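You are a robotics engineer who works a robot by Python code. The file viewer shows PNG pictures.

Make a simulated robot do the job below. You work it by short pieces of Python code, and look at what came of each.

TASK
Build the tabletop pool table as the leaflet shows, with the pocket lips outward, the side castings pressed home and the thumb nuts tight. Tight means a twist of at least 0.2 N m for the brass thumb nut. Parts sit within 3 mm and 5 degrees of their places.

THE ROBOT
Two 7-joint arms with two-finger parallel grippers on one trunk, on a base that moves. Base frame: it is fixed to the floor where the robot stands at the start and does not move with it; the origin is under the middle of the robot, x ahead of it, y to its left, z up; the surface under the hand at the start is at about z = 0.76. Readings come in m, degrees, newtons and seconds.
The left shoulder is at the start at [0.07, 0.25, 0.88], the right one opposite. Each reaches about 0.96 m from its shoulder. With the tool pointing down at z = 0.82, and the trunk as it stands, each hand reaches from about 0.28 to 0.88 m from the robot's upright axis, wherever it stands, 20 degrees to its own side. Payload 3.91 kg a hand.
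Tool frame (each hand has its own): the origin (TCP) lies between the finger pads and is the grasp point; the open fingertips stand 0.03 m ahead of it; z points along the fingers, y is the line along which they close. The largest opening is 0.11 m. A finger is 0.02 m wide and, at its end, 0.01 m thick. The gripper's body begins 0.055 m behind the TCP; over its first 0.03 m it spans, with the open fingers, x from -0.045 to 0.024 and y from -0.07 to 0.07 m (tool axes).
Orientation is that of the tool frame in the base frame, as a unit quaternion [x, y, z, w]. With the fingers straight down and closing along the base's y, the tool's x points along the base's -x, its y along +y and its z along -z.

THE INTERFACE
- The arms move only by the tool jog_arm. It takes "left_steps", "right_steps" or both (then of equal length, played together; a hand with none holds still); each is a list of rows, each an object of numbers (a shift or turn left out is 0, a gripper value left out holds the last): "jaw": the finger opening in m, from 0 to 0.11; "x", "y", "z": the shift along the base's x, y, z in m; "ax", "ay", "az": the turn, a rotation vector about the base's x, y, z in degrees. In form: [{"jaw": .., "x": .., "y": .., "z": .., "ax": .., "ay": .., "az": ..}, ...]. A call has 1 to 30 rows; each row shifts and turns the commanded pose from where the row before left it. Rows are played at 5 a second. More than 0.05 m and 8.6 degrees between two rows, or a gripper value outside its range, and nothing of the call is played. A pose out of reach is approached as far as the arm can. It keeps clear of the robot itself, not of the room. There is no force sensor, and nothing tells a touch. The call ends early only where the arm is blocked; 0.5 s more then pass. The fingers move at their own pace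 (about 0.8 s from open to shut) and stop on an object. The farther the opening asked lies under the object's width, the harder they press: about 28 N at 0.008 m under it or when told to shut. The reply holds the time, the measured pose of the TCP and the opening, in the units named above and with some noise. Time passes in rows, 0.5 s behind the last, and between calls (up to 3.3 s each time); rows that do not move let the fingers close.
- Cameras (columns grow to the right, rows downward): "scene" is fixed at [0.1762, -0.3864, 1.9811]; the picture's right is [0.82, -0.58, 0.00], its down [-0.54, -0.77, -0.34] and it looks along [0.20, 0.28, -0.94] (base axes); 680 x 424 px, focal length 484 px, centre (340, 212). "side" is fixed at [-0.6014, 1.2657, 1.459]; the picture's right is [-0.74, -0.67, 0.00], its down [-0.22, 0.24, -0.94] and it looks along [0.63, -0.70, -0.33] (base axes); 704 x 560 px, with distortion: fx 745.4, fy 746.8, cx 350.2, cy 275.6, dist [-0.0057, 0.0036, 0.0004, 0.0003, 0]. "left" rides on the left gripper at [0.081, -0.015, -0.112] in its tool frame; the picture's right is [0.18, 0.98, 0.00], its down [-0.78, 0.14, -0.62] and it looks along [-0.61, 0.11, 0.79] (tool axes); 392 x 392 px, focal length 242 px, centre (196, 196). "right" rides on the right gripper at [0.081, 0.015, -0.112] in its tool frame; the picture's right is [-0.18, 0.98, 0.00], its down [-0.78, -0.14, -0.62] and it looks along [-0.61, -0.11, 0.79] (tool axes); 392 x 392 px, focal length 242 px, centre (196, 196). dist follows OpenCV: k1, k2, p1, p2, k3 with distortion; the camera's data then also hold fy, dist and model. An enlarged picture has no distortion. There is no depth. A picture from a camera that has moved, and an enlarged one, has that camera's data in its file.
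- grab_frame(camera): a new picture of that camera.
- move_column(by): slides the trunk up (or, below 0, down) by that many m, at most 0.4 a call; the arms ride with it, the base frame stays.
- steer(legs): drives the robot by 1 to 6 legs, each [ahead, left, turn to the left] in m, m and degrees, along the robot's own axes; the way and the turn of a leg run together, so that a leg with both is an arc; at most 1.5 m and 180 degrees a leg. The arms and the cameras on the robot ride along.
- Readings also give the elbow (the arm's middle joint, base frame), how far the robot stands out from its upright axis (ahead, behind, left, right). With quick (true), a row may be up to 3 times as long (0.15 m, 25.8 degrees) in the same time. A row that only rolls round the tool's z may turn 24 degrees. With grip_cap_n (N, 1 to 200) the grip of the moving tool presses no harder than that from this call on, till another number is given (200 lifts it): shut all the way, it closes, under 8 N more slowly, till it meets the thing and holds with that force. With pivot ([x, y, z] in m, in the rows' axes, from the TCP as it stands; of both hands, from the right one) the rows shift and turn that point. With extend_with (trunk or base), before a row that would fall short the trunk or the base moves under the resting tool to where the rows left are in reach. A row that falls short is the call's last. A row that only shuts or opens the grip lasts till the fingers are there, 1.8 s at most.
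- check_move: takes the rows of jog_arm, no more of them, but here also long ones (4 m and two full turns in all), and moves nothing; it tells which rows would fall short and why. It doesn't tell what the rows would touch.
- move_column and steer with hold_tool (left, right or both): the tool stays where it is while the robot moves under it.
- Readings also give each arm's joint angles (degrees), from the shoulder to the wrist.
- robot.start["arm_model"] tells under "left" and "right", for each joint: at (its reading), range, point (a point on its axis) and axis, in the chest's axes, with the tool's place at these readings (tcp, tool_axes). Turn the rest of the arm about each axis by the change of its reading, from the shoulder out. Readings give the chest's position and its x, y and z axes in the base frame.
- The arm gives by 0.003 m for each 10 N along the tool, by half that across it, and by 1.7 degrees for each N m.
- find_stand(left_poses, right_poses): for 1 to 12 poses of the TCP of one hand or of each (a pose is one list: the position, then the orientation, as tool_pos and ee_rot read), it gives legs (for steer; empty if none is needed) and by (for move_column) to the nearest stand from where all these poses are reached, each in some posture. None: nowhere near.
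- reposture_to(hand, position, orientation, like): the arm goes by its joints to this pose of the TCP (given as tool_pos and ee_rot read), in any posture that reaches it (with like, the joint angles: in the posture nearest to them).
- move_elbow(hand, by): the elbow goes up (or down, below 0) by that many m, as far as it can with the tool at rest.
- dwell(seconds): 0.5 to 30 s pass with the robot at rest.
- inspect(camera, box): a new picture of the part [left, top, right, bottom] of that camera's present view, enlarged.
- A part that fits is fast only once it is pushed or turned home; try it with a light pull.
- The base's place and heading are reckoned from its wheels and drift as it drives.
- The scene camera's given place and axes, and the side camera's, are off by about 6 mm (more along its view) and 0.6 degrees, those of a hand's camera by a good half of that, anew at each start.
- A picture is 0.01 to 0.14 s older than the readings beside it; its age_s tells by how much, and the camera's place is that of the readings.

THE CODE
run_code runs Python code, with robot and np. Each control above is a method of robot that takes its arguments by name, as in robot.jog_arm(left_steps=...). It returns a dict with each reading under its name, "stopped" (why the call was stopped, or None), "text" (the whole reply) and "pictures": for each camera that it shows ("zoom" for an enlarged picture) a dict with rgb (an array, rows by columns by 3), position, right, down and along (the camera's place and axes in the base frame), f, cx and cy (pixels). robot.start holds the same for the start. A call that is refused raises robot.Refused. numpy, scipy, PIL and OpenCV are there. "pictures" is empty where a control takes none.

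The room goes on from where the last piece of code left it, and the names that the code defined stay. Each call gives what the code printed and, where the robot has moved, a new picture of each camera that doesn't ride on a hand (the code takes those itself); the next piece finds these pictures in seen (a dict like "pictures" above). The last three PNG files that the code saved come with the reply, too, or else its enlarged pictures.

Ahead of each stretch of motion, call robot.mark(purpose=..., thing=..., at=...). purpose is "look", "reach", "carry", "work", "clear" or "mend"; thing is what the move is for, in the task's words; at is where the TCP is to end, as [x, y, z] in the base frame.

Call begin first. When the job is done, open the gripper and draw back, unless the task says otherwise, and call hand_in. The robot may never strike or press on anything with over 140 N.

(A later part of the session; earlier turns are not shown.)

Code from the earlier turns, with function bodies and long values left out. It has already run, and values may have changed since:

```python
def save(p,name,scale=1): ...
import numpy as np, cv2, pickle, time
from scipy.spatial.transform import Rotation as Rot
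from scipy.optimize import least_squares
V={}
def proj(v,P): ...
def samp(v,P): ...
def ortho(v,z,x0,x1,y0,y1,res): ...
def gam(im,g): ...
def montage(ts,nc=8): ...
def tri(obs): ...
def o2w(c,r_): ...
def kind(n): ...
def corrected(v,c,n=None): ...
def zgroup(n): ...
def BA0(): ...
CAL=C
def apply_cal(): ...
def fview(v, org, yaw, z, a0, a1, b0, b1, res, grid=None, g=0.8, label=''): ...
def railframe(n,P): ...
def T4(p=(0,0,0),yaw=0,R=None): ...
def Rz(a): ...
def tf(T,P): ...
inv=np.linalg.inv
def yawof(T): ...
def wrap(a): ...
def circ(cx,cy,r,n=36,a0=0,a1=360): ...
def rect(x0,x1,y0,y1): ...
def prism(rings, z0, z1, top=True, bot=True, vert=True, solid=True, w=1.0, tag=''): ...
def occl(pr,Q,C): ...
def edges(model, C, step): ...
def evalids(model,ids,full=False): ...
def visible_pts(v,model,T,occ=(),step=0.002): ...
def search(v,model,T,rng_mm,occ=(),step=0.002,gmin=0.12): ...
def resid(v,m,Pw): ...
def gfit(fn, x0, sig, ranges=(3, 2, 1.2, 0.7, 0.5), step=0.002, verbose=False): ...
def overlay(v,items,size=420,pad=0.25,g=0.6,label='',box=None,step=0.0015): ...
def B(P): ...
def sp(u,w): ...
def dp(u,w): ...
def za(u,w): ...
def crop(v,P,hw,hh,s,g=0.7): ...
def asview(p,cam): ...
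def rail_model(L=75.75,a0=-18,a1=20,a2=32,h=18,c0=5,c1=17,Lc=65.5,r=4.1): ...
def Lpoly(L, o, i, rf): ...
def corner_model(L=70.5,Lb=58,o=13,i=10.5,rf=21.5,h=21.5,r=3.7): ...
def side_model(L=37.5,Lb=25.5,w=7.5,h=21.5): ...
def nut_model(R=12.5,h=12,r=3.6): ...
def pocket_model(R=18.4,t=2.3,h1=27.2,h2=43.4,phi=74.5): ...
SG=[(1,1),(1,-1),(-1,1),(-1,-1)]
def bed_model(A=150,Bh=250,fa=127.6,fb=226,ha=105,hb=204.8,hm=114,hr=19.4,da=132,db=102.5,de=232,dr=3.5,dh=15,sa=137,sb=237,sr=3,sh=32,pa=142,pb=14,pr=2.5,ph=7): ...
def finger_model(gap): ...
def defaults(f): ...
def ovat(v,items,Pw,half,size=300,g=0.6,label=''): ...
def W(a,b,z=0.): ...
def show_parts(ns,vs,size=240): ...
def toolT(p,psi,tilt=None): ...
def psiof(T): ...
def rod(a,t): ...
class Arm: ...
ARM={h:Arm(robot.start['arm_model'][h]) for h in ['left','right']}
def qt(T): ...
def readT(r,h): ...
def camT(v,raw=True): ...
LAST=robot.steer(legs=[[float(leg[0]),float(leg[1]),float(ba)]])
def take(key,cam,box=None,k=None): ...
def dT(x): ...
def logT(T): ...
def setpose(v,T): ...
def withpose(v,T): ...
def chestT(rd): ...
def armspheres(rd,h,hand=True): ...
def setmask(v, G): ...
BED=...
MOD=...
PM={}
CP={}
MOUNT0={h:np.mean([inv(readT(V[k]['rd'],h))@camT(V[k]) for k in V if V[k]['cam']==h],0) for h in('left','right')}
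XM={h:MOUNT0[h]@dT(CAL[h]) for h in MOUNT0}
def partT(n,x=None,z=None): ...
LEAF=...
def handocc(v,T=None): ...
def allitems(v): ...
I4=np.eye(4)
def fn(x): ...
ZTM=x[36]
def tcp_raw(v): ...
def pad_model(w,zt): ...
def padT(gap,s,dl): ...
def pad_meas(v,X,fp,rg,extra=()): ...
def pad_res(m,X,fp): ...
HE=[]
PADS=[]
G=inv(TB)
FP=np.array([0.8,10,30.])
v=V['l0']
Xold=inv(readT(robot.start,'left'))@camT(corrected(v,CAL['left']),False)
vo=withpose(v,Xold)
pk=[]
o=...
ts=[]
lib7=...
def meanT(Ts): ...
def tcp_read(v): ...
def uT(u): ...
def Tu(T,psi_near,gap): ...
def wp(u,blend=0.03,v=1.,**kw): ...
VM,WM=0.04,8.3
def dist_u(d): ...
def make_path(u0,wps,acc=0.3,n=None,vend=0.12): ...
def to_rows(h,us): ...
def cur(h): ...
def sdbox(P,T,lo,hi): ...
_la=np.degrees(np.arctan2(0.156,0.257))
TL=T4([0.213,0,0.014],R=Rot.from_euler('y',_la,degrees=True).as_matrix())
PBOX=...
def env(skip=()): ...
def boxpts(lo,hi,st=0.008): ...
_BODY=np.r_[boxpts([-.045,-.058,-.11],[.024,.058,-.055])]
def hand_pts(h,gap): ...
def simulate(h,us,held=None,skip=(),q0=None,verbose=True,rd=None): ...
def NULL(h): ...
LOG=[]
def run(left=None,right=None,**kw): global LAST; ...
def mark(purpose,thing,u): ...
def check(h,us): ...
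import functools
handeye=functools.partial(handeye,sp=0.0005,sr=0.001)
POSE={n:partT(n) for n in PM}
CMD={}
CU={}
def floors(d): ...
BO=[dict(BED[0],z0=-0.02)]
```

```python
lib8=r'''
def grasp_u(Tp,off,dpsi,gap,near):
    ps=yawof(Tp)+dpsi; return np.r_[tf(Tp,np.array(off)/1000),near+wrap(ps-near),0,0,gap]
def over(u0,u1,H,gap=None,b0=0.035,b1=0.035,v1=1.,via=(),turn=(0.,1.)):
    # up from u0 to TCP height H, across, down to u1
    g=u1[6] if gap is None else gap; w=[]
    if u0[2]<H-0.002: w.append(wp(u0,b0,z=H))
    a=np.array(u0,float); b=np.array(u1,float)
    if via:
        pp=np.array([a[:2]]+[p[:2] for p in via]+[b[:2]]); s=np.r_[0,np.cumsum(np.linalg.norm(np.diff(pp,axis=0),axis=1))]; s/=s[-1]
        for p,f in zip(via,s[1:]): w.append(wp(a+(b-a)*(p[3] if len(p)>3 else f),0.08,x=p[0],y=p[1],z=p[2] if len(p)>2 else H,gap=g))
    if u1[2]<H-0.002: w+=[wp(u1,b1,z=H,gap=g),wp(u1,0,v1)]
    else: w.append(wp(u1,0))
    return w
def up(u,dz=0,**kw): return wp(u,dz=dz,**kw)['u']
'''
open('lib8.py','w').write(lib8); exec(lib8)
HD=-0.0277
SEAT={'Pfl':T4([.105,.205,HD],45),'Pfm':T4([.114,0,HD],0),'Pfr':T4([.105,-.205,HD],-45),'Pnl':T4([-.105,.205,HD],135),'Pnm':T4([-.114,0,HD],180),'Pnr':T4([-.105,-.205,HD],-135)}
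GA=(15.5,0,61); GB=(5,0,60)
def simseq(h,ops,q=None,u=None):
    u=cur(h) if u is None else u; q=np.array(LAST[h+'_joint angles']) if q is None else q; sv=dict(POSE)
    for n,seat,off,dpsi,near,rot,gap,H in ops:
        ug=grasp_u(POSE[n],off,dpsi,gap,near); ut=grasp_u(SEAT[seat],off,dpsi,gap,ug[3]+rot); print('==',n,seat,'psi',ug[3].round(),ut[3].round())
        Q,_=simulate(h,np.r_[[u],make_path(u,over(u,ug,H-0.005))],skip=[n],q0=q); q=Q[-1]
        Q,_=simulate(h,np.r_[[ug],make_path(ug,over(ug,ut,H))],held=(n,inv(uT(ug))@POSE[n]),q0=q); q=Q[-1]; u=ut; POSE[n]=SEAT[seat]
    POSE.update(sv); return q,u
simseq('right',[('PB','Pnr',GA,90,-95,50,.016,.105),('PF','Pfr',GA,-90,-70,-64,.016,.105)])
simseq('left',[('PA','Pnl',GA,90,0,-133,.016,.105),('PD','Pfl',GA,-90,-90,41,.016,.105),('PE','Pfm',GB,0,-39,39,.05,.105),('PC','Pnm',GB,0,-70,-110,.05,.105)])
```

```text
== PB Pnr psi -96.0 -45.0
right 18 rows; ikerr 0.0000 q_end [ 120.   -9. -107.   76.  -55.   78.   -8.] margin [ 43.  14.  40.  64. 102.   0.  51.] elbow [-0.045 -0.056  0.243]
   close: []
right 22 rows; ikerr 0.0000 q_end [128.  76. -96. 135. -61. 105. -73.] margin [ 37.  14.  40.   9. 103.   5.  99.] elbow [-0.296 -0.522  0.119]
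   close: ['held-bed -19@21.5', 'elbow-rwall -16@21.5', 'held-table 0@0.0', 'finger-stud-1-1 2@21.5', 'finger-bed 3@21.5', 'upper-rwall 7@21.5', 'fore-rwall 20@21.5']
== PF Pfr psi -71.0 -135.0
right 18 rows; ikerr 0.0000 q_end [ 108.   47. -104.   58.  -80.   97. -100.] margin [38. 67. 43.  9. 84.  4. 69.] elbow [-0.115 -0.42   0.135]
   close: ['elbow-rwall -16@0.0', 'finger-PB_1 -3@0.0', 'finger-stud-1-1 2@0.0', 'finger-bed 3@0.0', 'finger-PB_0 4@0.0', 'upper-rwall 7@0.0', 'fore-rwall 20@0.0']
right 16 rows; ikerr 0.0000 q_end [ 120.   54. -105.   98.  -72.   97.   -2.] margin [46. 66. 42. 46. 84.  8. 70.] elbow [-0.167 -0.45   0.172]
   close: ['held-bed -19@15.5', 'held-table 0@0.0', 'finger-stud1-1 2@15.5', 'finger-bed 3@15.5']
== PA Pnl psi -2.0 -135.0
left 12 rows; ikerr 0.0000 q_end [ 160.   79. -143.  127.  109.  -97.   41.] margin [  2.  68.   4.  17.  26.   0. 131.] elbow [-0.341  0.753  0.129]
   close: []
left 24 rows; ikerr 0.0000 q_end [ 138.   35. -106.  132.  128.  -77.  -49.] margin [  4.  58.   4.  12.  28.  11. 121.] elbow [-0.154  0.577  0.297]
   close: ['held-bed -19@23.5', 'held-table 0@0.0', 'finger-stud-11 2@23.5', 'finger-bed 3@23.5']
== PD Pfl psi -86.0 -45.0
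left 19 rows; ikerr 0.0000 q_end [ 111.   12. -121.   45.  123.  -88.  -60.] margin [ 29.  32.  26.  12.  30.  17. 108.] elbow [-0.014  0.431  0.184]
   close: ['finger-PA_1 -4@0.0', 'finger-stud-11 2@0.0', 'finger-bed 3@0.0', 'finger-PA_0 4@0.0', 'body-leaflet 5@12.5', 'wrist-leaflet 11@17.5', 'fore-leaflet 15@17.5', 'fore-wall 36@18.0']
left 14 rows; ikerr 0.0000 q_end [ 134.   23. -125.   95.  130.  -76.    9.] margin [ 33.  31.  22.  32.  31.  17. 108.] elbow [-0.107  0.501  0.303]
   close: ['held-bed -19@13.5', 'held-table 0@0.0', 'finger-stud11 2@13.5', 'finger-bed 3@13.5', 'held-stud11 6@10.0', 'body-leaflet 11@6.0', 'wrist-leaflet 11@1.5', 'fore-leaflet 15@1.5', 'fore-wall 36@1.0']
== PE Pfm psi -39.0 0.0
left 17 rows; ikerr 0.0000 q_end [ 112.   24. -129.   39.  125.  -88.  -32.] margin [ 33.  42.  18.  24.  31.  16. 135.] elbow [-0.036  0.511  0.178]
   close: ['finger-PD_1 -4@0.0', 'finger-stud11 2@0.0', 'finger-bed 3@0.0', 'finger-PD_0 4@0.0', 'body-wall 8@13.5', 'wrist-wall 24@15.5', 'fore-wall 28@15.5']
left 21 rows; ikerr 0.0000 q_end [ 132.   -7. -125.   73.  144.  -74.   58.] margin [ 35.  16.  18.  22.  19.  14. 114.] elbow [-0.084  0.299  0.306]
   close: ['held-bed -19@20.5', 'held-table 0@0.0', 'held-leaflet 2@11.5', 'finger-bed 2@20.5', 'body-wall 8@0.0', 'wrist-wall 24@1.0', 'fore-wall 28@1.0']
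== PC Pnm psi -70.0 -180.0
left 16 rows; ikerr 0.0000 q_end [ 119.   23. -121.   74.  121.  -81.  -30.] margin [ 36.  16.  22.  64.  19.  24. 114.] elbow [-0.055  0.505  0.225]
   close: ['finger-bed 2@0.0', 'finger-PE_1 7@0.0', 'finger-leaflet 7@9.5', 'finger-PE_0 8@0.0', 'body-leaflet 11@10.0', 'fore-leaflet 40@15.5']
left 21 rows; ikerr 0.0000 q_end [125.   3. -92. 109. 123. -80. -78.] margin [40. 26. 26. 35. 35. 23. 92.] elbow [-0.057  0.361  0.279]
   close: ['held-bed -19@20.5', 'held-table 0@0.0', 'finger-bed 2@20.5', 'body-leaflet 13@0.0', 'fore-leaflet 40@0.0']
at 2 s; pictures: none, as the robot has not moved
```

```python
h='right'; ug=grasp_u(POSE['PB'],GA,90,.016,-95); uh=up(ug,0.028)
us=make_path(cur(h),[wp(uh,0.05,z=0.085),wp(uh,0)])
Q_,EL=simulate(h,us,skip=['PB']); check(h,us)
mark('reach','pocket',ug); run(right=us); print(LAST['text'])
```

```text
right 16 rows; ikerr 0.0000 q_end [ 121.   -9. -105.   74.  -54.   82.   -9.] margin [ 45.  14.  42.  64. 102.   0.  52.] elbow [-0.049 -0.058  0.251]
   close: []
check: every row is in reach
t=6.0 right read-cmd mm [-2.   0.5 -0. ] deg [ 0.12 -0.01  0.01] gap 16.0 q [129.1, -10.9, -114.1, 75.0, -43.1, 75.4, -13.8] elbow [-0.079 -0.046  0.287] chest z 0.879
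time_s: 6.0
left_tool_pos: [0.3122, 0.2602, 1.135]
left_ee_rot: [-0.114, 0.993, 0.0, -0.001]
left_finger_gap: 0.11
left_joint angles: [168.1, 47.3, -127.1, 91.9, 138.6, -115.2, 38.7]
left_elbow: [0.007, 0.3898, 1.1577]
right_tool_pos: [0.4485, 0.1314, 0.8483]
right_ee_rot: [0.657, 0.754, 0.0, 0.0]
right_finger_gap: 0.016
right_joint angles: [129.1, -10.9, -114.1, 75.0, -43.1, 75.4, -13.8]
right_elbow: [0.3966, -0.2309, 1.1168]
right joints allow a turn about the tool's z of: [60.0, -170.0]
trunk travel left (down, up): [-0.315, 0.625]
robot x, y, heading: [-0.0094, -0.1635, 13.3]
stands out: [0.569, 0.29, 0.622, 0.318]
chest position: [-0.005, -0.162, 0.8795]
chest axes: [[0.9736, 0.2284, -0.0031], [-0.2284, 0.9736, -0.0019], [0.0025, 0.0025, 1.0]]
at 6 s; pictures: scene, side
```

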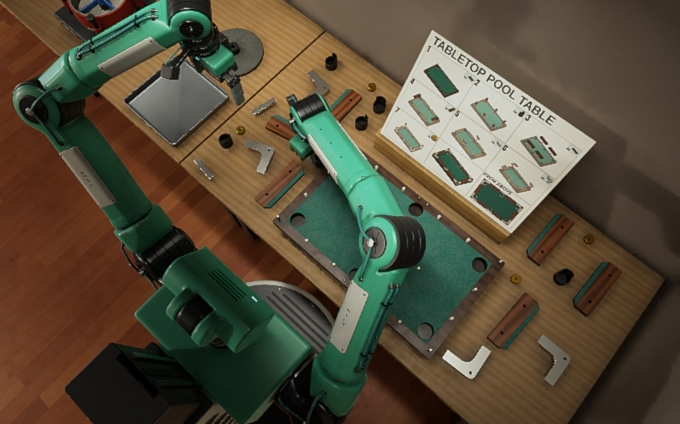

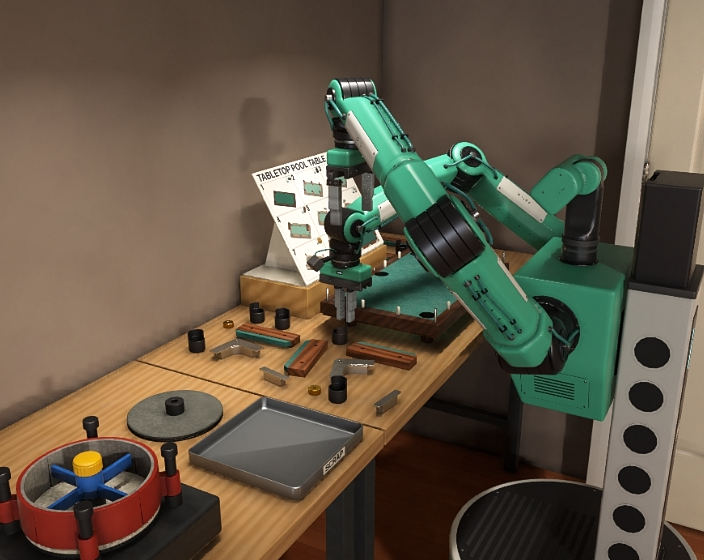

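```python
lib9=r'''
def gfit2(fn,x0,sig,ranges,step=0.002):
    x0=np.array(x0,float); sig=np.array(sig,float); x=x0.copy()
    for rg in ranges:
        it=fn(x); ms=[search(v,mo,T,rg,oc,step) for v,mo,T,oc in it]
        sp=[None if m is None else np.maximum(0.6,np.maximum(0.2*rg,0.12)*m['ppm']) for m in ms]
        def f(y):
            r=[]
            for (v,mo,T,oc),(_,mo0,_,_),m,s in zip(fn(x0+y*sig),it,ms,sp):
                if m is None or len(m['ids'])==0: continue
                e=resid(v,m,tf(T,m['P'] if mo is mo0 else evalids(mo,m['ids'])))/s
                r.append(0.5*m['w']*np.sign(e)*np.sqrt(np.log1p(e*e)))
            return np.concatenate(r+[y])
        o=least_squares(f,(x-x0)/sig,max_nfev=25); x=x0+o.x*sig
    cov=inv(o.jac.T@o.jac)*np.outer(sig,sig); info=[]
    for (v,mo,T,oc),m in zip(fn(x),ms):
        if m is None or len(m['ids'])==0: info.append(None); continue
        e=resid(v,m,tf(T,evalids(mo,m['ids']))); info.append((m['N'],len(e),round(float(np.median(np.abs(e/m['ppm']))),2)))
    return x,cov,info
HELD={'left':None,'right':None}; NV=[10]; I4=np.eye(4)
def look(h,k=3,box=None):
    NV[0]+=1; key=h[0]+str(NV[0]); v=take(key,h,box=box,k=k); v['key']=key; v['gap']=LAST[h+'_finger_gap']; v['cmd']=CMD[h].copy(); v['cu']=CU[h].copy()
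    setpose(v,G@tcp_read(v)@XM[h])
    for kk in [kk for kk in V if kk[0] in 'lr' and kk[1:].isdigit() and 10<int(kk[1:])<NV[0]-8]: V[kk].pop('sq',None)
    return v
def near_parts(v,skip=(),R=0.33):
    return [n for n in POSE if n not in skip and np.linalg.norm(POSE[n][:3,3]-v['pos'])<R+0.1]
def scene_items(v,Tt,skip=()):
    h=v['cam']; held=HELD[h]; sk=tuple(skip)+tuple(H_[0] for H_ in HELD.values() if H_)
    oc=[(finger_model(v['gap']),Tt)]+([(MOD[held[0][0]],Tt@held[1])] if held else [])
    ns=near_parts(v,sk); ns=[n for n in ns if len(visible_pts(v,MOD[n[0]],POSE[n],(),0.008)[0])>3]
    po={n:(MOD[n[0]],POSE[n]) for n in ns+[s for s in skip if s in POSE]}
    out=[('bed',BED,I4,oc+list(po.values()))]
    for n in ns: out.append((n,MOD[n[0]],POSE[n],oc+[(BED,I4),(LEAF,I4)]+[o for m,o in po.items() if m!=n and np.linalg.norm(o[1][:3,3]-POSE[n][:3,3])<0.2]))
    return out
def locate(v,skip=(),he=True,ranges=(2.5,1.2,0.6,0.4),pads=False):
    h=v['cam']; T0=G@tcp_read(v); setpose(v,T0@XM[h]); Xi=inv(XM[h]); C0=T0@XM[h]
    its=scene_items(v,T0,skip)
    # perturbation in the tool frame: 1.5 mm, 0.2 deg
    def fn(x):
        vv=withpose(v,T0@dT(x)@XM[h]); return [(vv,mo,T,oc) for n,mo,T,oc in its]
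    x,cov,info=gfit2(fn,np.zeros(6),[.002]*3+[.004]*3,ranges); Tt=T0@dT(x); setpose(v,Tt@XM[h]); v['Tt']=Tt; v['its']=its
    um=Tu(Tt,v['cu'][3],v['gap']); uc=Tu(G@v['cmd'],v['cu'][3],v['gap']); d=um-uc
    print(v['key'],'vision-cmd mm',(d[:3]*1000).round(2),'deg',d[3:6].round(2),'sd',(np.sqrt(np.diag(cov))*[1e3,1e3,1e3,57,57,57]).round(2),{i[0]:f for i,f in zip(its,info) if f})
    if he:
        J=np.stack([logT(Xi@inv(dT(x))@dT(x+1e-5*e)@XM[h])/1e-5 for e in np.eye(6)],1)
        HE[:]=[e for e in HE if e['k']!=v['key']]; HE.append(dict(k=v['key'],h=h,tcp=tcp_read(v),cp=Tt@XM[h],cov=J@cov@J.T*2,stand=1,cmd=v['cmd']))
    return Tt
def showv(v,extra=(),size=900,box=None,g=0.6):
    its=[(mo,T,oc) for n,mo,T,oc in v['its']]
    return overlay(v,list(extra)+its,size=size,box=box or [0,0,v['rgb'].shape[1],v['rgb'].shape[0]],g=g,step=0.002)
def fit_part(vs,n,T0,sig,occ_extra=(),ranges=(2,1,0.6,0.4),step=0.001,model=None):
    # sig: mm,mm,mm,deg,deg,deg in the part's frame
    mo=model or MOD[n[0]]; ocs=[]
    for v in vs:
        oc=list(occ_extra)+[(BED,I4),(LEAF,I4)]+[(MOD[m[0]],POSE[m]) for m in POSE if m!=n and np.linalg.norm(POSE[m][:3,3]-T0[:3,3])<0.16 and not any(H_ and H_[0]==m for H_ in HELD.values())]
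        if v['cam'] in XM: oc.append((finger_model(v['gap']),camT(v,False)@inv(XM[v['cam']])))
        ocs.append(oc)
    s=np.maximum(np.array(sig,float),1e-3)*np.r_[[1e-3]*3,[np.pi/180]*3]
    x,cov,info=gfit2(lambda x:[(v,mo,T0@dT(x),oc) for v,oc in zip(vs,ocs)],np.zeros(6),s,ranges,step)
    k=np.r_[[1e3]*3,[180/np.pi]*3]; T=T0@dT(x)
    print(' fit',n,'shift',(x*k).round(2),'sd',(np.sqrt(np.diag(cov))*k).round(2),info)
    return T,[(mo,T,oc) for oc in ocs]
def perr(T,Tg):
    d=(T[:3,3]-Tg[:3,3])*1000; w=Rot.from_matrix(T[:3,:3]@Tg[:3,:3].T).as_rotvec(degrees=True); return 'mm %s deg %s'%(d.round(2),w.round(2))
'''
open('lib9.py','w').write(lib9); exec(lib9)
v=look('right'); Tt=locate(v)
Tp,it=fit_part([v],'PB',POSE['PB'],[1,1,.1,.1,.1,2])
save(showv(v,size=1176),'a.png')
```

```text
r11 vision-cmd mm [-1.04 -0.15  0.79] deg [ 0.13 -0.1   0.08] sd [0.14 0.07 0.09 0.04 0.1  0.02] {'bed': (31, 31, 0.05), 'RA': (344, 343, 0.1), 'RB': (69, 65, 0.21), 'RC': (44, 44, 0.21), 'KA': (44, 44, 0.07), 'PB': (184, 175, 0.15)}
 fit PB shift [-0.07  0.06  0.01  0.05  0.02 -0.55] sd [0.06 0.08 0.1  0.09 0.08 0.27] [(371, 359, 0.15)]
at 6 s; pictures: a.png
```

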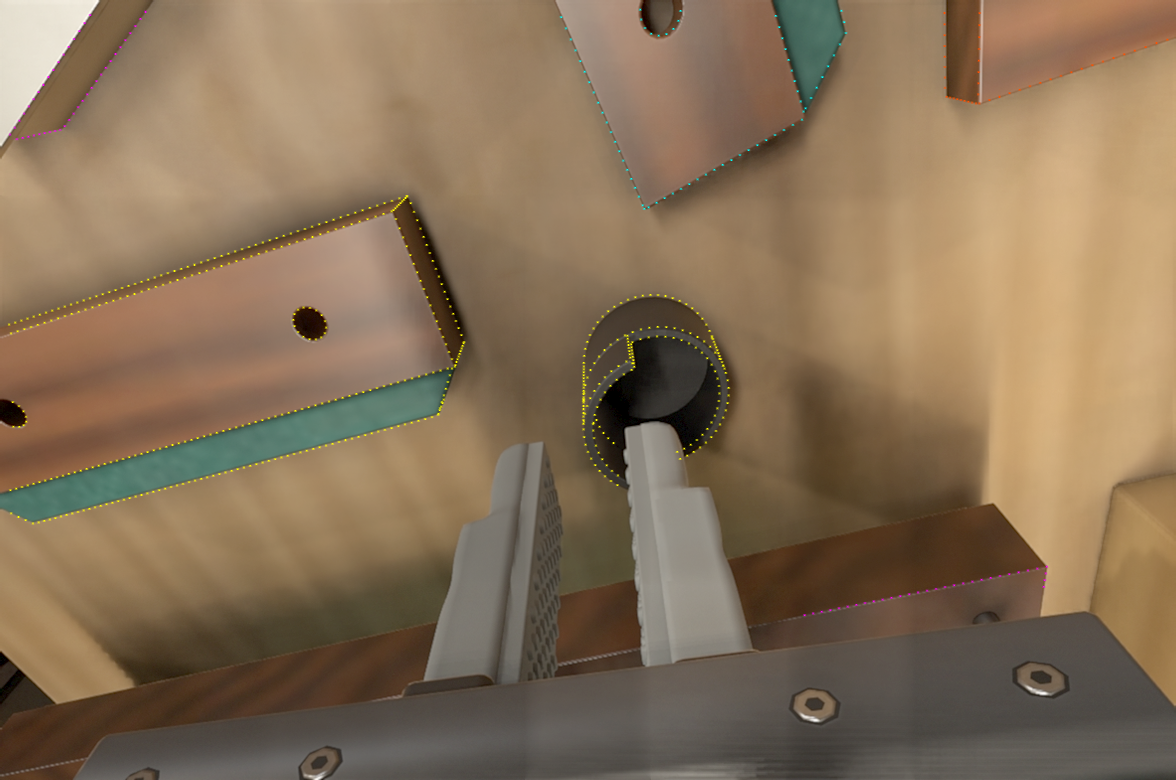

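```python
def anchor(v):
    h=v['cam']; CMD[h]=inv(G)@v['Tt']; CU[h]=Tu(v['Tt'],CU[h][3],CU[h][6])
def recal(v=None,verbose=False,extra=()):
    if v is not None: PADS.extend([(v['cam'],m) for m in pad_meas(v,XM[v['cam']],FP,0.8,extra) if len(m['ids'])>15])
    handeye(verbose=verbose)
recal(v,True); Tt=locate(v); anchor(v)
POSE['PB'],_=fit_part([v],'PB',POSE['PB'],[.2,.2,.01,.01,.01,.5])
ug=grasp_u(POSE['PB'],GA,90,.016,-95)
us=make_path(cur('right'),[wp(ug,0.01,0.5,dz=0.015),wp(ug,0,0.4)]); us=np.r_[us,[up(ug,gap=0)]]
mark('reach','pocket',ug); run(right=us)
v=look('right'); HELD['right']=('PB',inv(uT(ug))@POSE['PB']); Tt=locate(v)
Tp,it=fit_part([v],'PB',POSE['PB'],[1,1,.3,2,2,3]); print(perr(Tp,POSE['PB'])); print('in hand',perr(inv(Tt)@Tp,HELD['right'][1]))
save(montage([showv(v,it,size=750),overlay(v,it,size=500,pad=0.5,g=0.5)],2),'a.png')
```

```text
left [  85.8654  -16.5578 -112.2183] [-0.0262  0.002   0.2612] sd [0.2  0.2  0.33 0.94 1.11 0.97]
right [  78.9192   12.3352 -112.4908] [-0.1577  0.2207 -0.1936] sd [0.15 0.18 0.32 0.76 0.87 0.84]
bed in reading frame [ 0.4624 -0.168   0.8298] 13.258081201748263 [-0.     -0.0003] sd [0.44 0.36 0.42 0.42 0.41 1.07] pad [ 1.049   9.8312 30.0017]
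  l0 vision-kin mm [ 1.08 -1.35  1.79] deg [ 0.1   0.06 -0.07]
  l1 vision-kin mm [ 0.16  0.08 -0.6 ] deg [-0.08 -0.04  0.03]
  r0 vision-kin mm [-0.24  0.32  0.29] deg [-0.01  0.    0.04]
  r1 vision-kin mm [-0.56  0.37 -0.32] deg [ 0.05  0.04 -0.01]
  r11 vision-kin mm [ 0.38 -0.34  0.01] deg [-0.12 -0.01  0.02]
r11 vision-cmd mm [-1.56  0.02  0.8 ] deg [ 0.13 -0.09  0.08] sd [0.14 0.07 0.09 0.04 0.1  0.02] {'bed': (30, 30, 0.05), 'RA': (344, 343, 0.1), 'RB': (69, 65, 0.21), 'RC': (44, 44, 0.24), 'KA': (44, 44, 0.08), 'PB': (184, 177, 0.16)}
 fit PB shift [-0.07  0.02  0.    0.    0.   -0.34] sd [0.03 0.04 0.01 0.01 0.01 0.25] [(371, 358, 0.15)]
t=7.5 right read-cmd mm [-0.   0.1 -0.5] deg [ 0.15  0.11 -0.18] gap 4.5 q [127.4, -11.2, -115.4, 76.7, -44.7, 72.3, -12.3] elbow [-0.071 -0.044  0.281] chest z 0.879
r12 vision-cmd mm [ 0.56 -0.25  0.23] deg [-0.05  0.04  0.14] sd [0.1  0.07 0.12 0.06 0.11 0.02] {'RA': (293, 291, 0.08), 'RB': (70, 67, 0.08), 'RC': (36, 36, 0.06), 'KA': (13, 13, 0.08)}
 fit PB shift [-0.12  0.78  0.19  1.18 -0.03  0.32] sd [0.08 0.11 0.23 0.16 0.16 0.27] [(306, 281, 0.12)]
mm [ 0.04 -0.79  0.19] deg [-1.17  0.15  0.32]
in hand mm [-0.6  -0.31  0.01] deg [-0.11 -1.2  -0.37]
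at 8 s; pictures: scene, side, a.png
```

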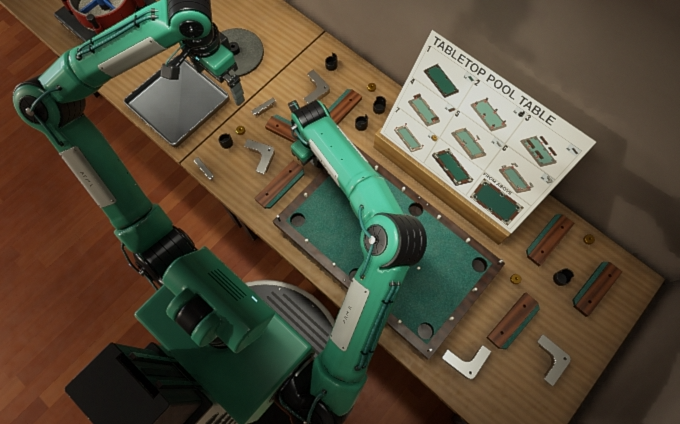

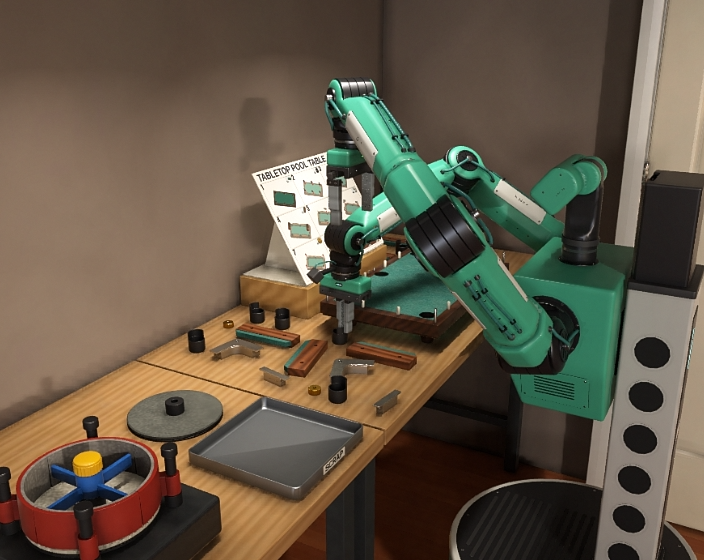

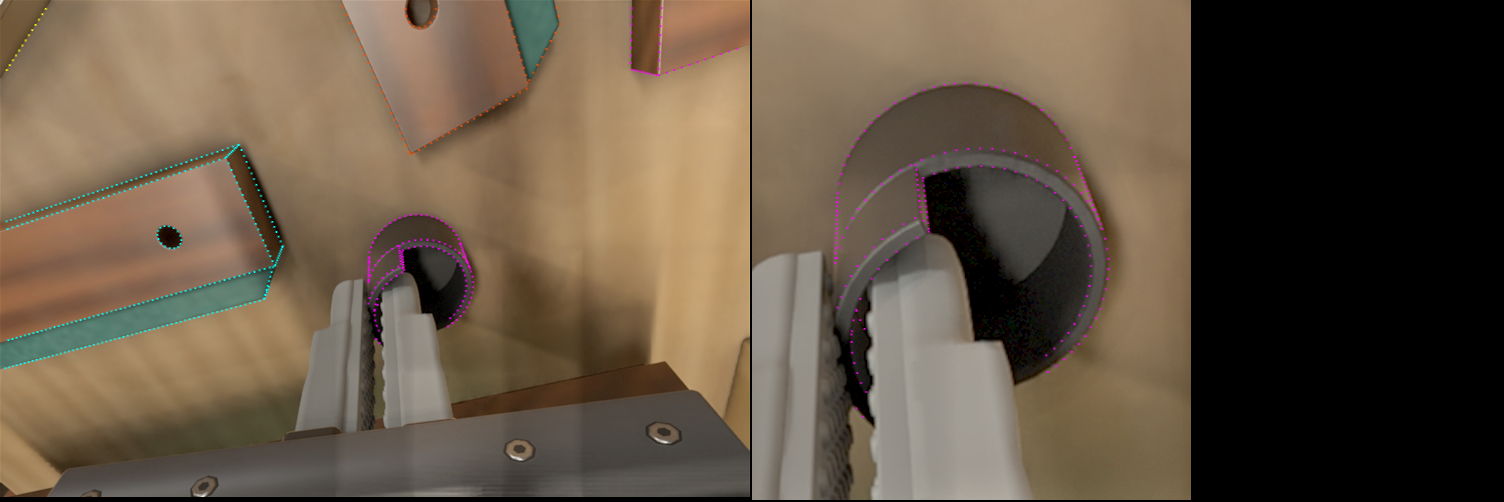

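```python
def pocket_model(R=18.4,t=2.3,h1=27.2,h2=43.4,phi=74.5,z0=2):
    return [prism([circ(0,0,R,48),circ(0,0,R-t,48)[::-1]],z0,h1),
            prism([np.r_[circ(0,0,R,20,-phi,phi),circ(0,0,R-t,20,-phi,phi)[::-1]]],h1,h2,bot=False)]
v11=V['r11']; ns=['PA','PB','PC','PD','PE']
prs=[('r11','PB'),('l1','PB'),('l0','PB'),('d1','PB'),('s1','PB'),('l1','PA'),('d1','PA'),('s1','PA'),('r0','PC'),('d1','PC'),('s1','PC'),('r0','PD'),('d1','PD'),('s1','PD'),('d1','PE'),('s1','PE'),('l0','PE')]
ocs={k:([(finger_model(V[k]['gap']),camT(V[k],False)@inv(XM[V[k]['cam']]))] if k[0] in 'lr' else []) for k,_ in prs}
def fn(x):
    mo=pocket_model(*x[:6]); return [(V[k],mo,POSE[n]@T4([x[6+3*ns.index(n)],x[7+3*ns.index(n)],0],x[8+3*ns.index(n)]),ocs[k]) for k,n in prs]
x,cov,info=gfit2(fn,np.r_[18.4,2.3,27.2,43.4,74.5,2,np.zeros(15)],np.r_[.3,.3,.5,.5,2,1,np.tile([.0005,.0005,2],5)],(1,0.6,0.4),0.001)
print(x[:6],x[6:].reshape(5,3)*[1e3,1e3,1],info)
MOD['P']=pocket_model(*x[:6]); PDIM=x[:6].copy()
for i,n in enumerate(ns): POSE[n]=POSE[n]@T4([x[6+3*i],x[7+3*i],0],x[8+3*i])
fit_part([v11],'PB',POSE['PB'],[1,1,.3,2,2,3])
Tp,it=fit_part([v],'PB',POSE['PB'],[1,1,.3,2,2,3]); print(perr(Tp,POSE['PB']))
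```

```text
[18.3383  2.2616 27.1175 43.4135 74.1225  3.5104] [[ 0.0601  0.0167  0.3342]
 [ 0.0664 -0.032   0.1197]
 [ 0.0199  0.0345  0.23  ]
 [-0.0111  0.0126  0.5088]
 [ 0.0204 -0.0008  0.0655]] [(368, 348, 0.12), (410, 399, 0.09), (417, 398, 0.09), (358, 346, 0.13), (415, 403, 0.09), (410, 394, 0.18), (444, 439, 0.07), (399, 373, 0.11), (412, 402, 0.11), (431, 422, 0.12), (421, 414, 0.09), (445, 438, 0.14), (439, 429, 0.17), (300, 283, 0.11), (431, 417, 0.1), (430, 422, 0.14), (444, 437, 0.22)]
 fit PB shift [-0.12 -0.09  0.25  0.03  0.15 -0.91] sd [0.07 0.09 0.22 0.15 0.14 0.28] [(373, 361, 0.1)]
 fit PB shift [-0.2   0.13  0.43  0.3   0.11 -0.44] sd [0.07 0.1  0.21 0.14 0.15 0.26] [(300, 280, 0.07)]
mm [ 0.19 -0.15  0.43] deg [-0.31 -0.08 -0.44]
at 8 s; pictures: none, as the robot has not moved
```

```python
anchor(v); POSE['PB']=Tp; HELD['right']=('PB',inv(v['Tt'])@Tp)
def seat_u(h,Ts,near,dz=0.,gap=None):
    T=T4([0,0,dz])@Ts@inv(HELD[h][1]); return Tu(T,near,CU[h][6] if gap is None else gap)
def level(u): u=u.copy(); u[4:6]=0; return u
q1=np.array(LOG[0]['rd']['right_joint angles']); q2=np.array(LOG[1]['rd']['right_joint angles']); A=ARM['right']
print(A.ik(A.fk(q2)[0],q1)[0],q2)
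ut=seat_u('right',SEAT['Pnr'],-45,0.0337); print(ut)
us=make_path(cur('right'),over(cur('right'),ut,0.105)); Q_,EL=simulate('right',us,held=HELD['right']); print(np.c_[us[:,:4],EL[1::2],Q_[1::2].round()])
check('right',us)
```

```text
[ 127.5954  -11.291  -115.6469   76.7009  -44.3759   72.1392  -12.4708] [ 127.4  -11.2 -115.4   76.7  -44.7   72.3  -12.3]
[ -0.1152  -0.2159   0.0668 -44.7318   0.0519   0.4095   0.    ]
right 20 rows; ikerr 0.0000 q_end [ 144.   74. -109.  132.  -56.  105.  -75.] margin [ 24.  12.  32.  12. 108.   9.  97.] elbow [-0.305 -0.516  0.153]
   close: ['elbow-rwall -10@19.5', 'held-table 5@0.0', 'held-bed 6@19.5', 'upper-rwall 13@19.5', 'fore-rwall 26@19.5']
[[   0.0574    0.2943    0.0007  -95.9198   -0.0724   -0.0411    0.2791  127.      -11.     -115.       75.      -44.       74.      -13.    ]
 [   0.0574    0.2943    0.0214  -95.9198   -0.0771   -0.0426    0.286   129.      -11.     -114.       74.      -43.       76.      -14.    ]
 [   0.0574    0.2943    0.0533  -95.9198   -0.0845   -0.0438    0.2958  130.      -11.     -112.       71.      -42.       80.      -15.    ]
 [   0.0559    0.2898    0.0911  -95.4665   -0.0933   -0.0482    0.3078  132.      -10.     -111.       69.      -41.       84.      -16.    ]
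 [   0.045     0.2577    0.105   -92.2487   -0.0978   -0.0829    0.3223  134.       -5.     -110.       75.      -41.       83.      -19.    ]
 [   0.0326    0.2212    0.105   -88.5819   -0.1012   -0.1223    0.3309  135.        0.     -109.       83.      -42.       82.      -21.    ]
 [   0.0203    0.1846    0.105   -84.915    -0.1066   -0.1609    0.3358  136.        6.     -109.       90.      -43.       81.      -23.    ]
 [   0.0079    0.1481    0.105   -81.2482   -0.114    -0.1991    0.3373  137.       12.     -109.       96.      -44.       81.      -26.    ]
 [  -0.0045    0.1115    0.105   -77.5814   -0.1234   -0.2368    0.3355  138.       17.     -108.      102.      -45.       82.      -29.    ]
 [  -0.0168    0.075     0.105   -73.9145   -0.1349   -0.2742    0.3304  139.       23.     -108.      107.      -46.       82.      -33.    ]
 [  -0.0292    0.0384    0.105   -70.2477   -0.1488   -0.311     0.3221  140.       28.     -108.      111.      -47.       84.      -37.    ]
 [  -0.0415    0.0019    0.105   -66.5808   -0.165    -0.3468    0.3104  141.       34.     -108.      115.      -47.       86.      -41.    ]
 [  -0.0539   -0.0347    0.105   -62.914    -0.1837   -0.3814    0.2951  141.       40.     -108.      119.      -48.       88.      -45.    ]
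 [  -0.0663   -0.0712    0.105   -59.2472   -0.2047   -0.414     0.2763  142.       46.     -108.      122.      -49.       91.      -51.    ]
 [  -0.0786   -0.1078    0.105   -55.5803   -0.2277   -0.444     0.2539  143.       53.     -108.      124.      -49.       94.      -56.    ]
 [  -0.091    -0.1443    0.105   -51.9135   -0.2522   -0.4706    0.2281  144.       59.     -107.      126.      -50.       99.      -62.    ]
 [  -0.1033   -0.1808    0.105   -48.2524   -0.2773   -0.4931    0.1996  145.       65.     -107.      127.      -51.      103.      -68.    ]
 [  -0.1127   -0.2085    0.0953  -45.4738   -0.2969   -0.5087    0.1721  146.       71.     -107.      129.      -53.      106.      -74.    ]
 [  -0.1151   -0.2156    0.0764  -44.7622   -0.3035   -0.5147    0.1574  145.       73.     -108.      131.      -55.      106.      -75.    ]
 [  -0.1152   -0.2159    0.0668  -44.7318   -0.3045   -0.5162    0.1529  144.       74.     -109.      132.      -56.      105.      -75.    ]]
check: every row is in reach
at 8 s; pictures: scene, side
```

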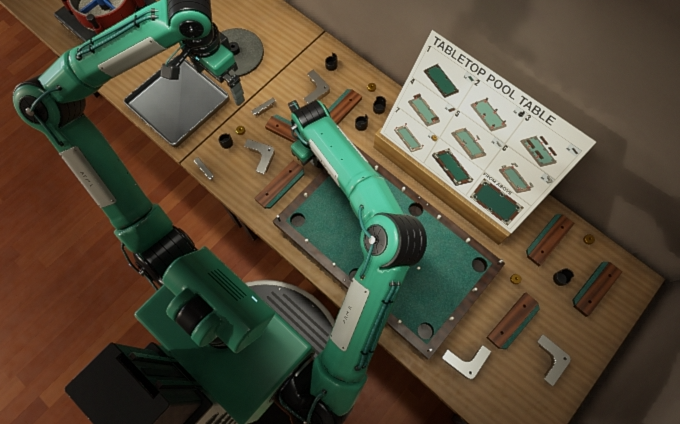

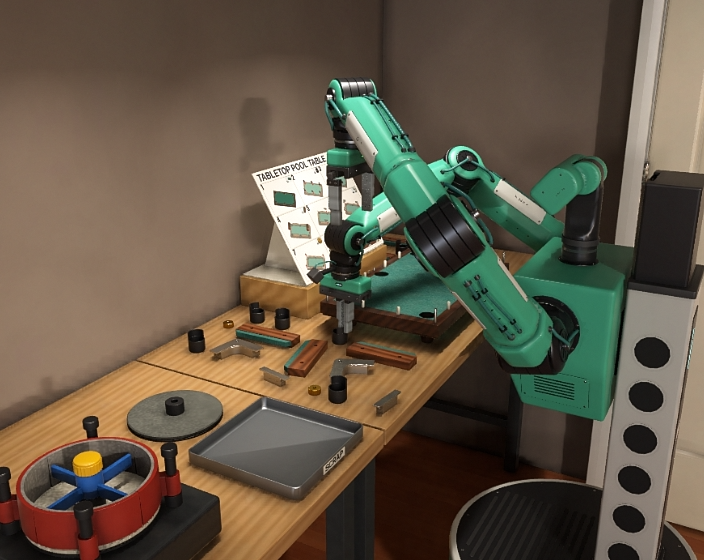

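```python
def swivel_scan(h,u,q0,dzc=0.,rd=None):
    A=ARM[h]; C=G@chestT(rd or LAST); C[2,3]+=dzc; T=inv(C)@uT(u); q,e=A.ik(T,q0,n=150); out=[]
    for sgn in(1,-1):
        qq=q.copy(); nv0=None; L=[]
        for i in range(80):
            Tc,ps,axs=A.fk(qq); J=np.r_[np.cross(axs,Tc[:3,3]-ps).T,0.3*axs.T]; nv=np.linalg.svd(J)[2][-1]
            nv=nv*(sgn*np.sign(nv[0]) if nv0 is None else np.sign(nv@nv0)); nv0=nv
            L.append(np.r_[tf(C,ps[3]),qq]); qq,e=A.ik(T,qq+4*nv,lim=False)
            if (qq<A.rg[:,0]).any() or (qq>A.rg[:,1]).any(): break
        out=out+L if sgn==-1 else L[::-1]
    return np.array(out)
for nm,u in (('nut nr',[-.137,-.237,.054,-135,0,0,0]),('KC',[-.07,-.345,-.023,-135,0,0,0]),('KD',[.04,-.494,-.023,-135,0,0,0]),('rail nr',[-.125,-.102,.033,-90,0,0,0])):
    sc_=swivel_scan('right',u,[144,74,-109,132,-56,105,-20]); print(nm); print(sc_[:15:3].round(2))
ut=seat_u('right',SEAT['Pnl'],-135,0.0337); print(ut)
us=make_path(cur('right'),over(cur('right'),ut,0.105)); Q_,EL=simulate('right',us,held=HELD['right']); check('right',us)
```

```text
nut nr
[[  -0.35   -0.52    0.15  168.79   76.72 -134.77  135.28  -56.13  102.69   10.7 ]
 [  -0.34   -0.53    0.14  161.04   78.15 -126.07  135.28  -56.56  104.66   12.05]
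 [  -0.34   -0.53    0.13  153.11   79.12 -117.35  135.28  -56.88  106.31   13.17]
 [  -0.33   -0.53    0.12  147.76   79.57 -111.54  135.27  -57.06  107.28   13.83]
 [  -0.33   -0.53    0.12  139.69   80.01 -102.82  135.27  -57.28  108.63   14.75]]
KC
[[  -0.37   -0.54    0.06  166.79   89.67 -146.82  124.3   -78.08  106.17   -8.92]
 [  -0.37   -0.54    0.06  158.33   89.73 -138.31  124.3   -78.11  106.25   -8.9 ]
 [  -0.37   -0.54    0.06  149.86   89.76 -129.81  124.3   -78.13  106.3    -8.89]
 [  -0.37   -0.54    0.06  141.39   89.78 -121.31  124.3   -78.15  106.34   -8.88]
 [  -0.37   -0.54    0.06  135.74   89.79 -115.65  124.3   -78.16  106.37   -8.88]]
KD
[[  -0.33   -0.53    0.13  151.88   77.67 -145.57   91.17  -78.91   95.43  -36.94]
 [  -0.33   -0.53    0.11  144.95   79.38 -136.46   91.17  -81.     97.75  -36.53]
 [  -0.32   -0.53    0.1   137.59   80.53 -127.39   91.16  -82.65   99.58  -36.26]
 [  -0.32   -0.53    0.1   132.54   81.08 -121.38   91.16  -83.58  100.63  -36.13]
 [  -0.32   -0.53    0.09  124.83   81.67 -112.39   91.16  -84.82  102.02  -35.99]]
rail nr
[[  -0.31   -0.4     0.35  169.16   41.79 -142.46  137.85  -43.08   67.9   -30.54]
 [  -0.29   -0.42    0.32  163.86   46.2  -135.91  137.85  -46.47   72.3   -25.83]
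 [  -0.27   -0.43    0.3   157.84   49.87 -128.76  137.85  -49.23   76.62  -21.77]
 [  -0.25   -0.45    0.27  151.26   52.74 -121.15  137.85  -51.46   80.76  -18.27]
 [  -0.24   -0.45    0.25  144.28   54.86 -113.24  137.84  -53.27   84.69  -15.22]]
[  -0.1159    0.2152    0.0668 -134.7318    0.4095   -0.0519    0.    ]
right 11 rows; ikerr 0.0000 q_end [ 153.   -0. -112.  107.  -28.   64.   33.] margin [ 17.  12.  32.  37. 120.  32. 139.] elbow [-0.196 -0.118  0.402]
   close: ['held-table 5@0.0', 'held-bed 6@10.5']
check: every row is in reach
at 8 s; pictures: scene, side
```

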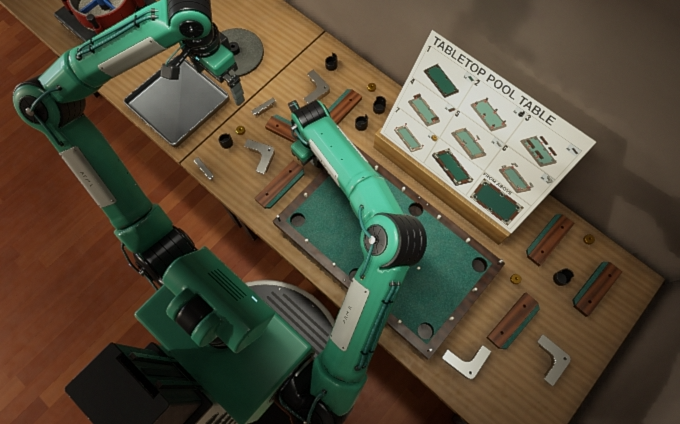

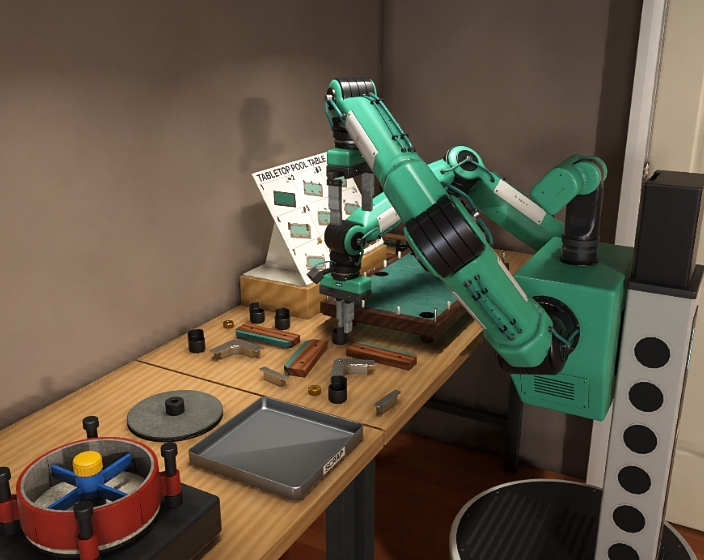

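```python
mark('carry','pocket',up(ut,-0.0337)); run(right=us)
def measure_held(h,seat,sig=(1,1,.2,1.5,1.5,3),skip=(),k=3,ranges=(2,1,0.6,0.4),show=True,model=None):
    n=HELD[h][0]; v=look(h,k); Tt=locate(v,skip); T0=Tt@HELD[h][1]
    Tp,it=fit_part([v],n,T0,sig,ranges=ranges,model=model); v['pit']=it; v['Tp']=Tp; print(' part vs seat',perr(Tp,seat))
    if show: save(montage([showv(v,it,size=750),overlay(v,it+[v['its'][0][1:]],size=500,pad=0.6,g=0.5)],2),'a.png')
    return v
def accept(v):
    h=v['cam']; anchor(v); HELD[h]=(HELD[h][0],inv(v['Tt'])@v['Tp'])
v=measure_held('right',SEAT['Pnl'])
```

```text
t=10.1 right read-cmd mm [-0.5  0.6  0. ] deg [-0.12 -0.4  -0.05] gap 4.5 q [153.9, -0.6, -112.8, 107.6, -26.9, 63.6, 32.3] elbow [-0.206 -0.116  0.407] chest z 0.879
r13 vision-cmd mm [-2.03 -0.26  0.77] deg [ 0.   -0.26 -0.36] sd [0.12 0.14 0.18 0.11 0.08 0.05] {'bed': (319, 300, 0.12), 'RA': (91, 91, 0.04)}
 fit PB shift [ 0.12 -0.09  0.06 -0.01 -0.1  -0.4 ] sd [0.07 0.11 0.16 0.19 0.14 0.23] [(296, 275, 0.11)]
 part vs seat mm [-1.67 -0.38 34.64] deg [-0.18 -0.3  -0.4 ]
at 10 s; pictures: scene, side, a.png
```

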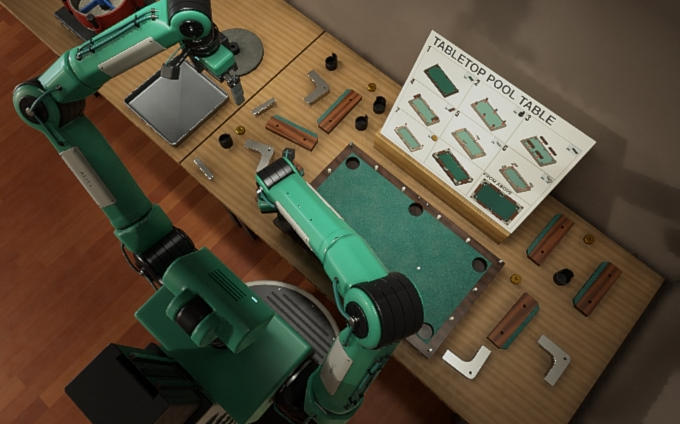

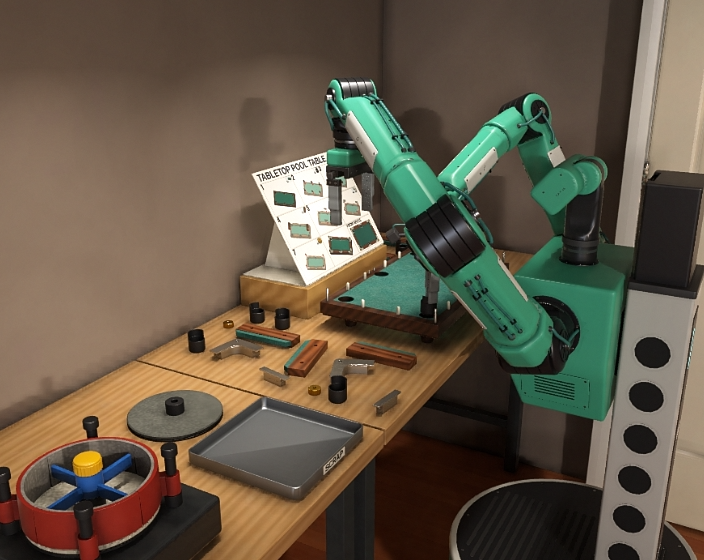

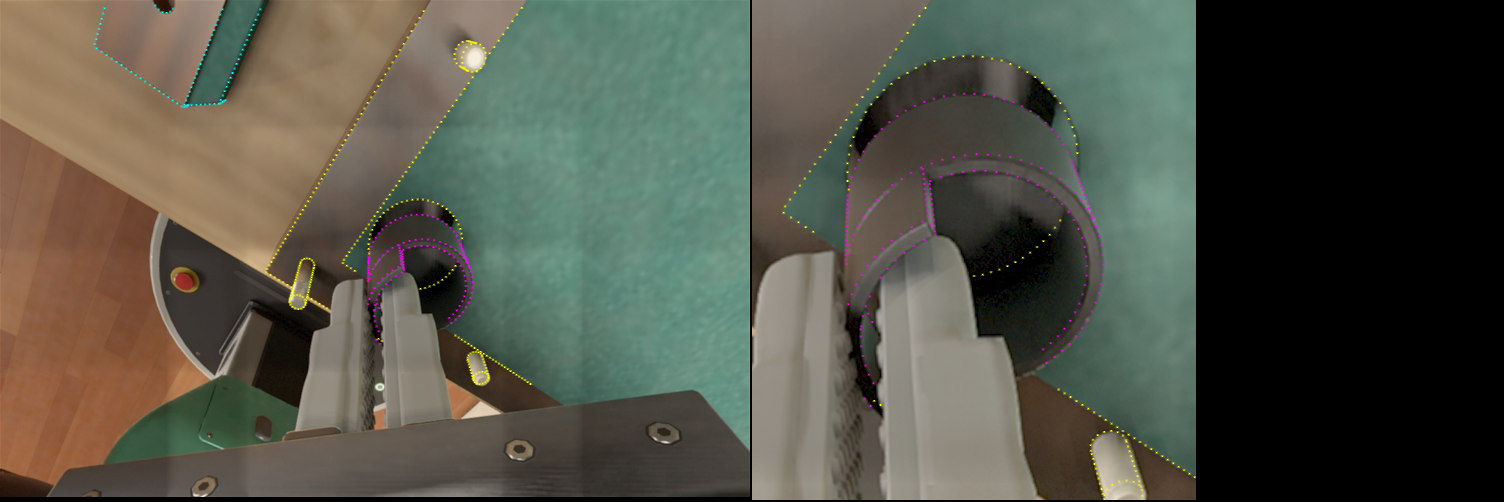

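```python
MOD['P']=pocket_model(*PDIM)+[prism([circ(0,0,17,24)],1,3,top=False,bot=False,vert=False)]
print('raw-cmd',perr(G@tcp_raw(v),G@v['cmd']),'| read-cmd',perr(G@readT(v['rd'],'right'),G@v['cmd']))
Tt=locate(v); handeye()
Tp,it=fit_part([v],'PB',Tt@HELD['right'][1],(1,1,.2,1.5,1.5,3)); v['Tp']=Tp; print(perr(Tp,SEAT['Pnl']))
for L in LOG:
    rd=L['rd']; Tf=chestT(rd)@ARM['right'].fk(np.array(rd['right_joint angles']))[0]; print('fk-read',perr(G@Tf,G@readT(rd,'right')))
```

```text
raw-cmd mm [-0.81 -0.14  0.56] deg [-0.23 -0.11 -0.09] | read-cmd mm [-0.47  0.61  0.02] deg [-0.4  -0.05 -0.12]
r13 vision-cmd mm [-2.03 -0.26  0.74] deg [-0.   -0.25 -0.35] sd [0.12 0.14 0.18 0.11 0.08 0.05] {'bed': (309, 299, 0.12), 'RA': (91, 91, 0.04)}
left [  85.7691  -16.5166 -112.0525] [-0.0233 -0.0044  0.2681] sd [0.19 0.2  0.32 0.94 1.09 0.95]
right [  78.8027   12.4223 -112.3392] [-0.157   0.1874 -0.1908] sd [0.14 0.18 0.31 0.71 0.82 0.8 ]
bed in reading frame [ 0.4625 -0.1679  0.8296] 13.25451814156236 [-0.0001 -0.0003] sd [0.37 0.28 0.39 0.41 0.39 1.  ] pad [ 0.9868  9.8178 30.0008]
  l0 vision-kin mm [ 1.18 -1.3   1.7 ] deg [ 0.1   0.06 -0.08]
  l1 vision-kin mm [ 0.26  0.22 -0.69] deg [-0.08 -0.05  0.03]
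  r0 vision-kin mm [-0.26  0.37  0.18] deg [ 0.01 -0.01  0.05]
  r1 vision-kin mm [-0.49  0.51 -0.4 ] deg [0.07 0.04 0.01]
  r11 vision-kin mm [ 0.58 -0.09 -0.08] deg [-0.15 -0.04  0.04]
  r12 vision-kin mm [ 0.49 -0.16  0.35] deg [-0.17  0.27 -0.14]
  r13 vision-kin mm [-1.14 -0.27  0.36] deg [ 0.03 -0.29  0.12]
 fit PB shift [ 0.12 -0.1   0.06 -0.02 -0.09 -0.41] sd [0.07 0.11 0.17 0.19 0.14 0.23] [(295, 274, 0.11)]
mm [-1.67 -0.38 34.62] deg [-0.17 -0.3  -0.41]
fk-read mm [-2.45 -1.89  2.11] deg [-0.02 -0.17  0.08]
fk-read mm [-2.94 -1.57  2.31] deg [ 0.04 -0.26 -0.07]
fk-read mm [-4.26 -1.63  1.38] deg [ 0.05 -0.21  0.07]
at 10 s; pictures: none, as the robot has not moved
```

```python
Tt=locate(v); v['Tp'],_=fit_part([v],'PB',Tt@HELD['right'][1],(1,1,.2,1.5,1.5,3)); accept(v)
def insert_path(h,seat,dz_align,dz_end,v=0.3,v0=0.15):
    u0=cur(h); return make_path(u0,[wp(seat_u(h,seat,u0[3],dz_align),0.002,v0),wp(seat_u(h,seat,u0[3],dz_end),0,v)],vend=0.06)
us=insert_path('right',SEAT['Pnl'],0.031,-0.0002); print(len(us)); mark('carry','pocket',us[-1]); run(right=us)
v=measure_held('right',SEAT['Pnl'])
```

```text
r13 vision-cmd mm [-1.75 -0.06  0.61] deg [ 0.01 -0.27 -0.35] sd [0.12 0.14 0.18 0.11 0.08 0.05] {'bed': (309, 299, 0.12), 'RA': (91, 91, 0.04)}
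 fit PB shift [ 0.15 -0.04  0.04  0.01 -0.15 -0.42] sd [0.07 0.11 0.17 0.19 0.14 0.23] [(295, 273, 0.11)]
4
t=11.4 right read-cmd mm [1.9 0.9 0.4] deg [0.04 0.   0.26] gap 4.7 q [151.7, -2.0, -114.4, 109.9, -29.0, 59.0, 33.0] elbow [-0.193 -0.106  0.399] chest z 0.881
r14 vision-cmd mm [1.27 0.07 0.8 ] deg [ 0.13 -0.1   0.06] sd [0.09 0.07 0.18 0.1  0.09 0.06] {'bed': (233, 223, 0.11), 'RA': (94, 94, 0.05)}
 fit PB shift [-0.23 -0.2   0.05 -0.46  0.26  0.16] sd [0.19 0.24 0.18 0.35 0.3  0.23] [(215, 209, 0.11)]
 part vs seat mm [ 1.52 -0.03  0.66] deg [ 0.04 -0.44  0.3 ]
at 11 s; pictures: scene, side, a.png
```

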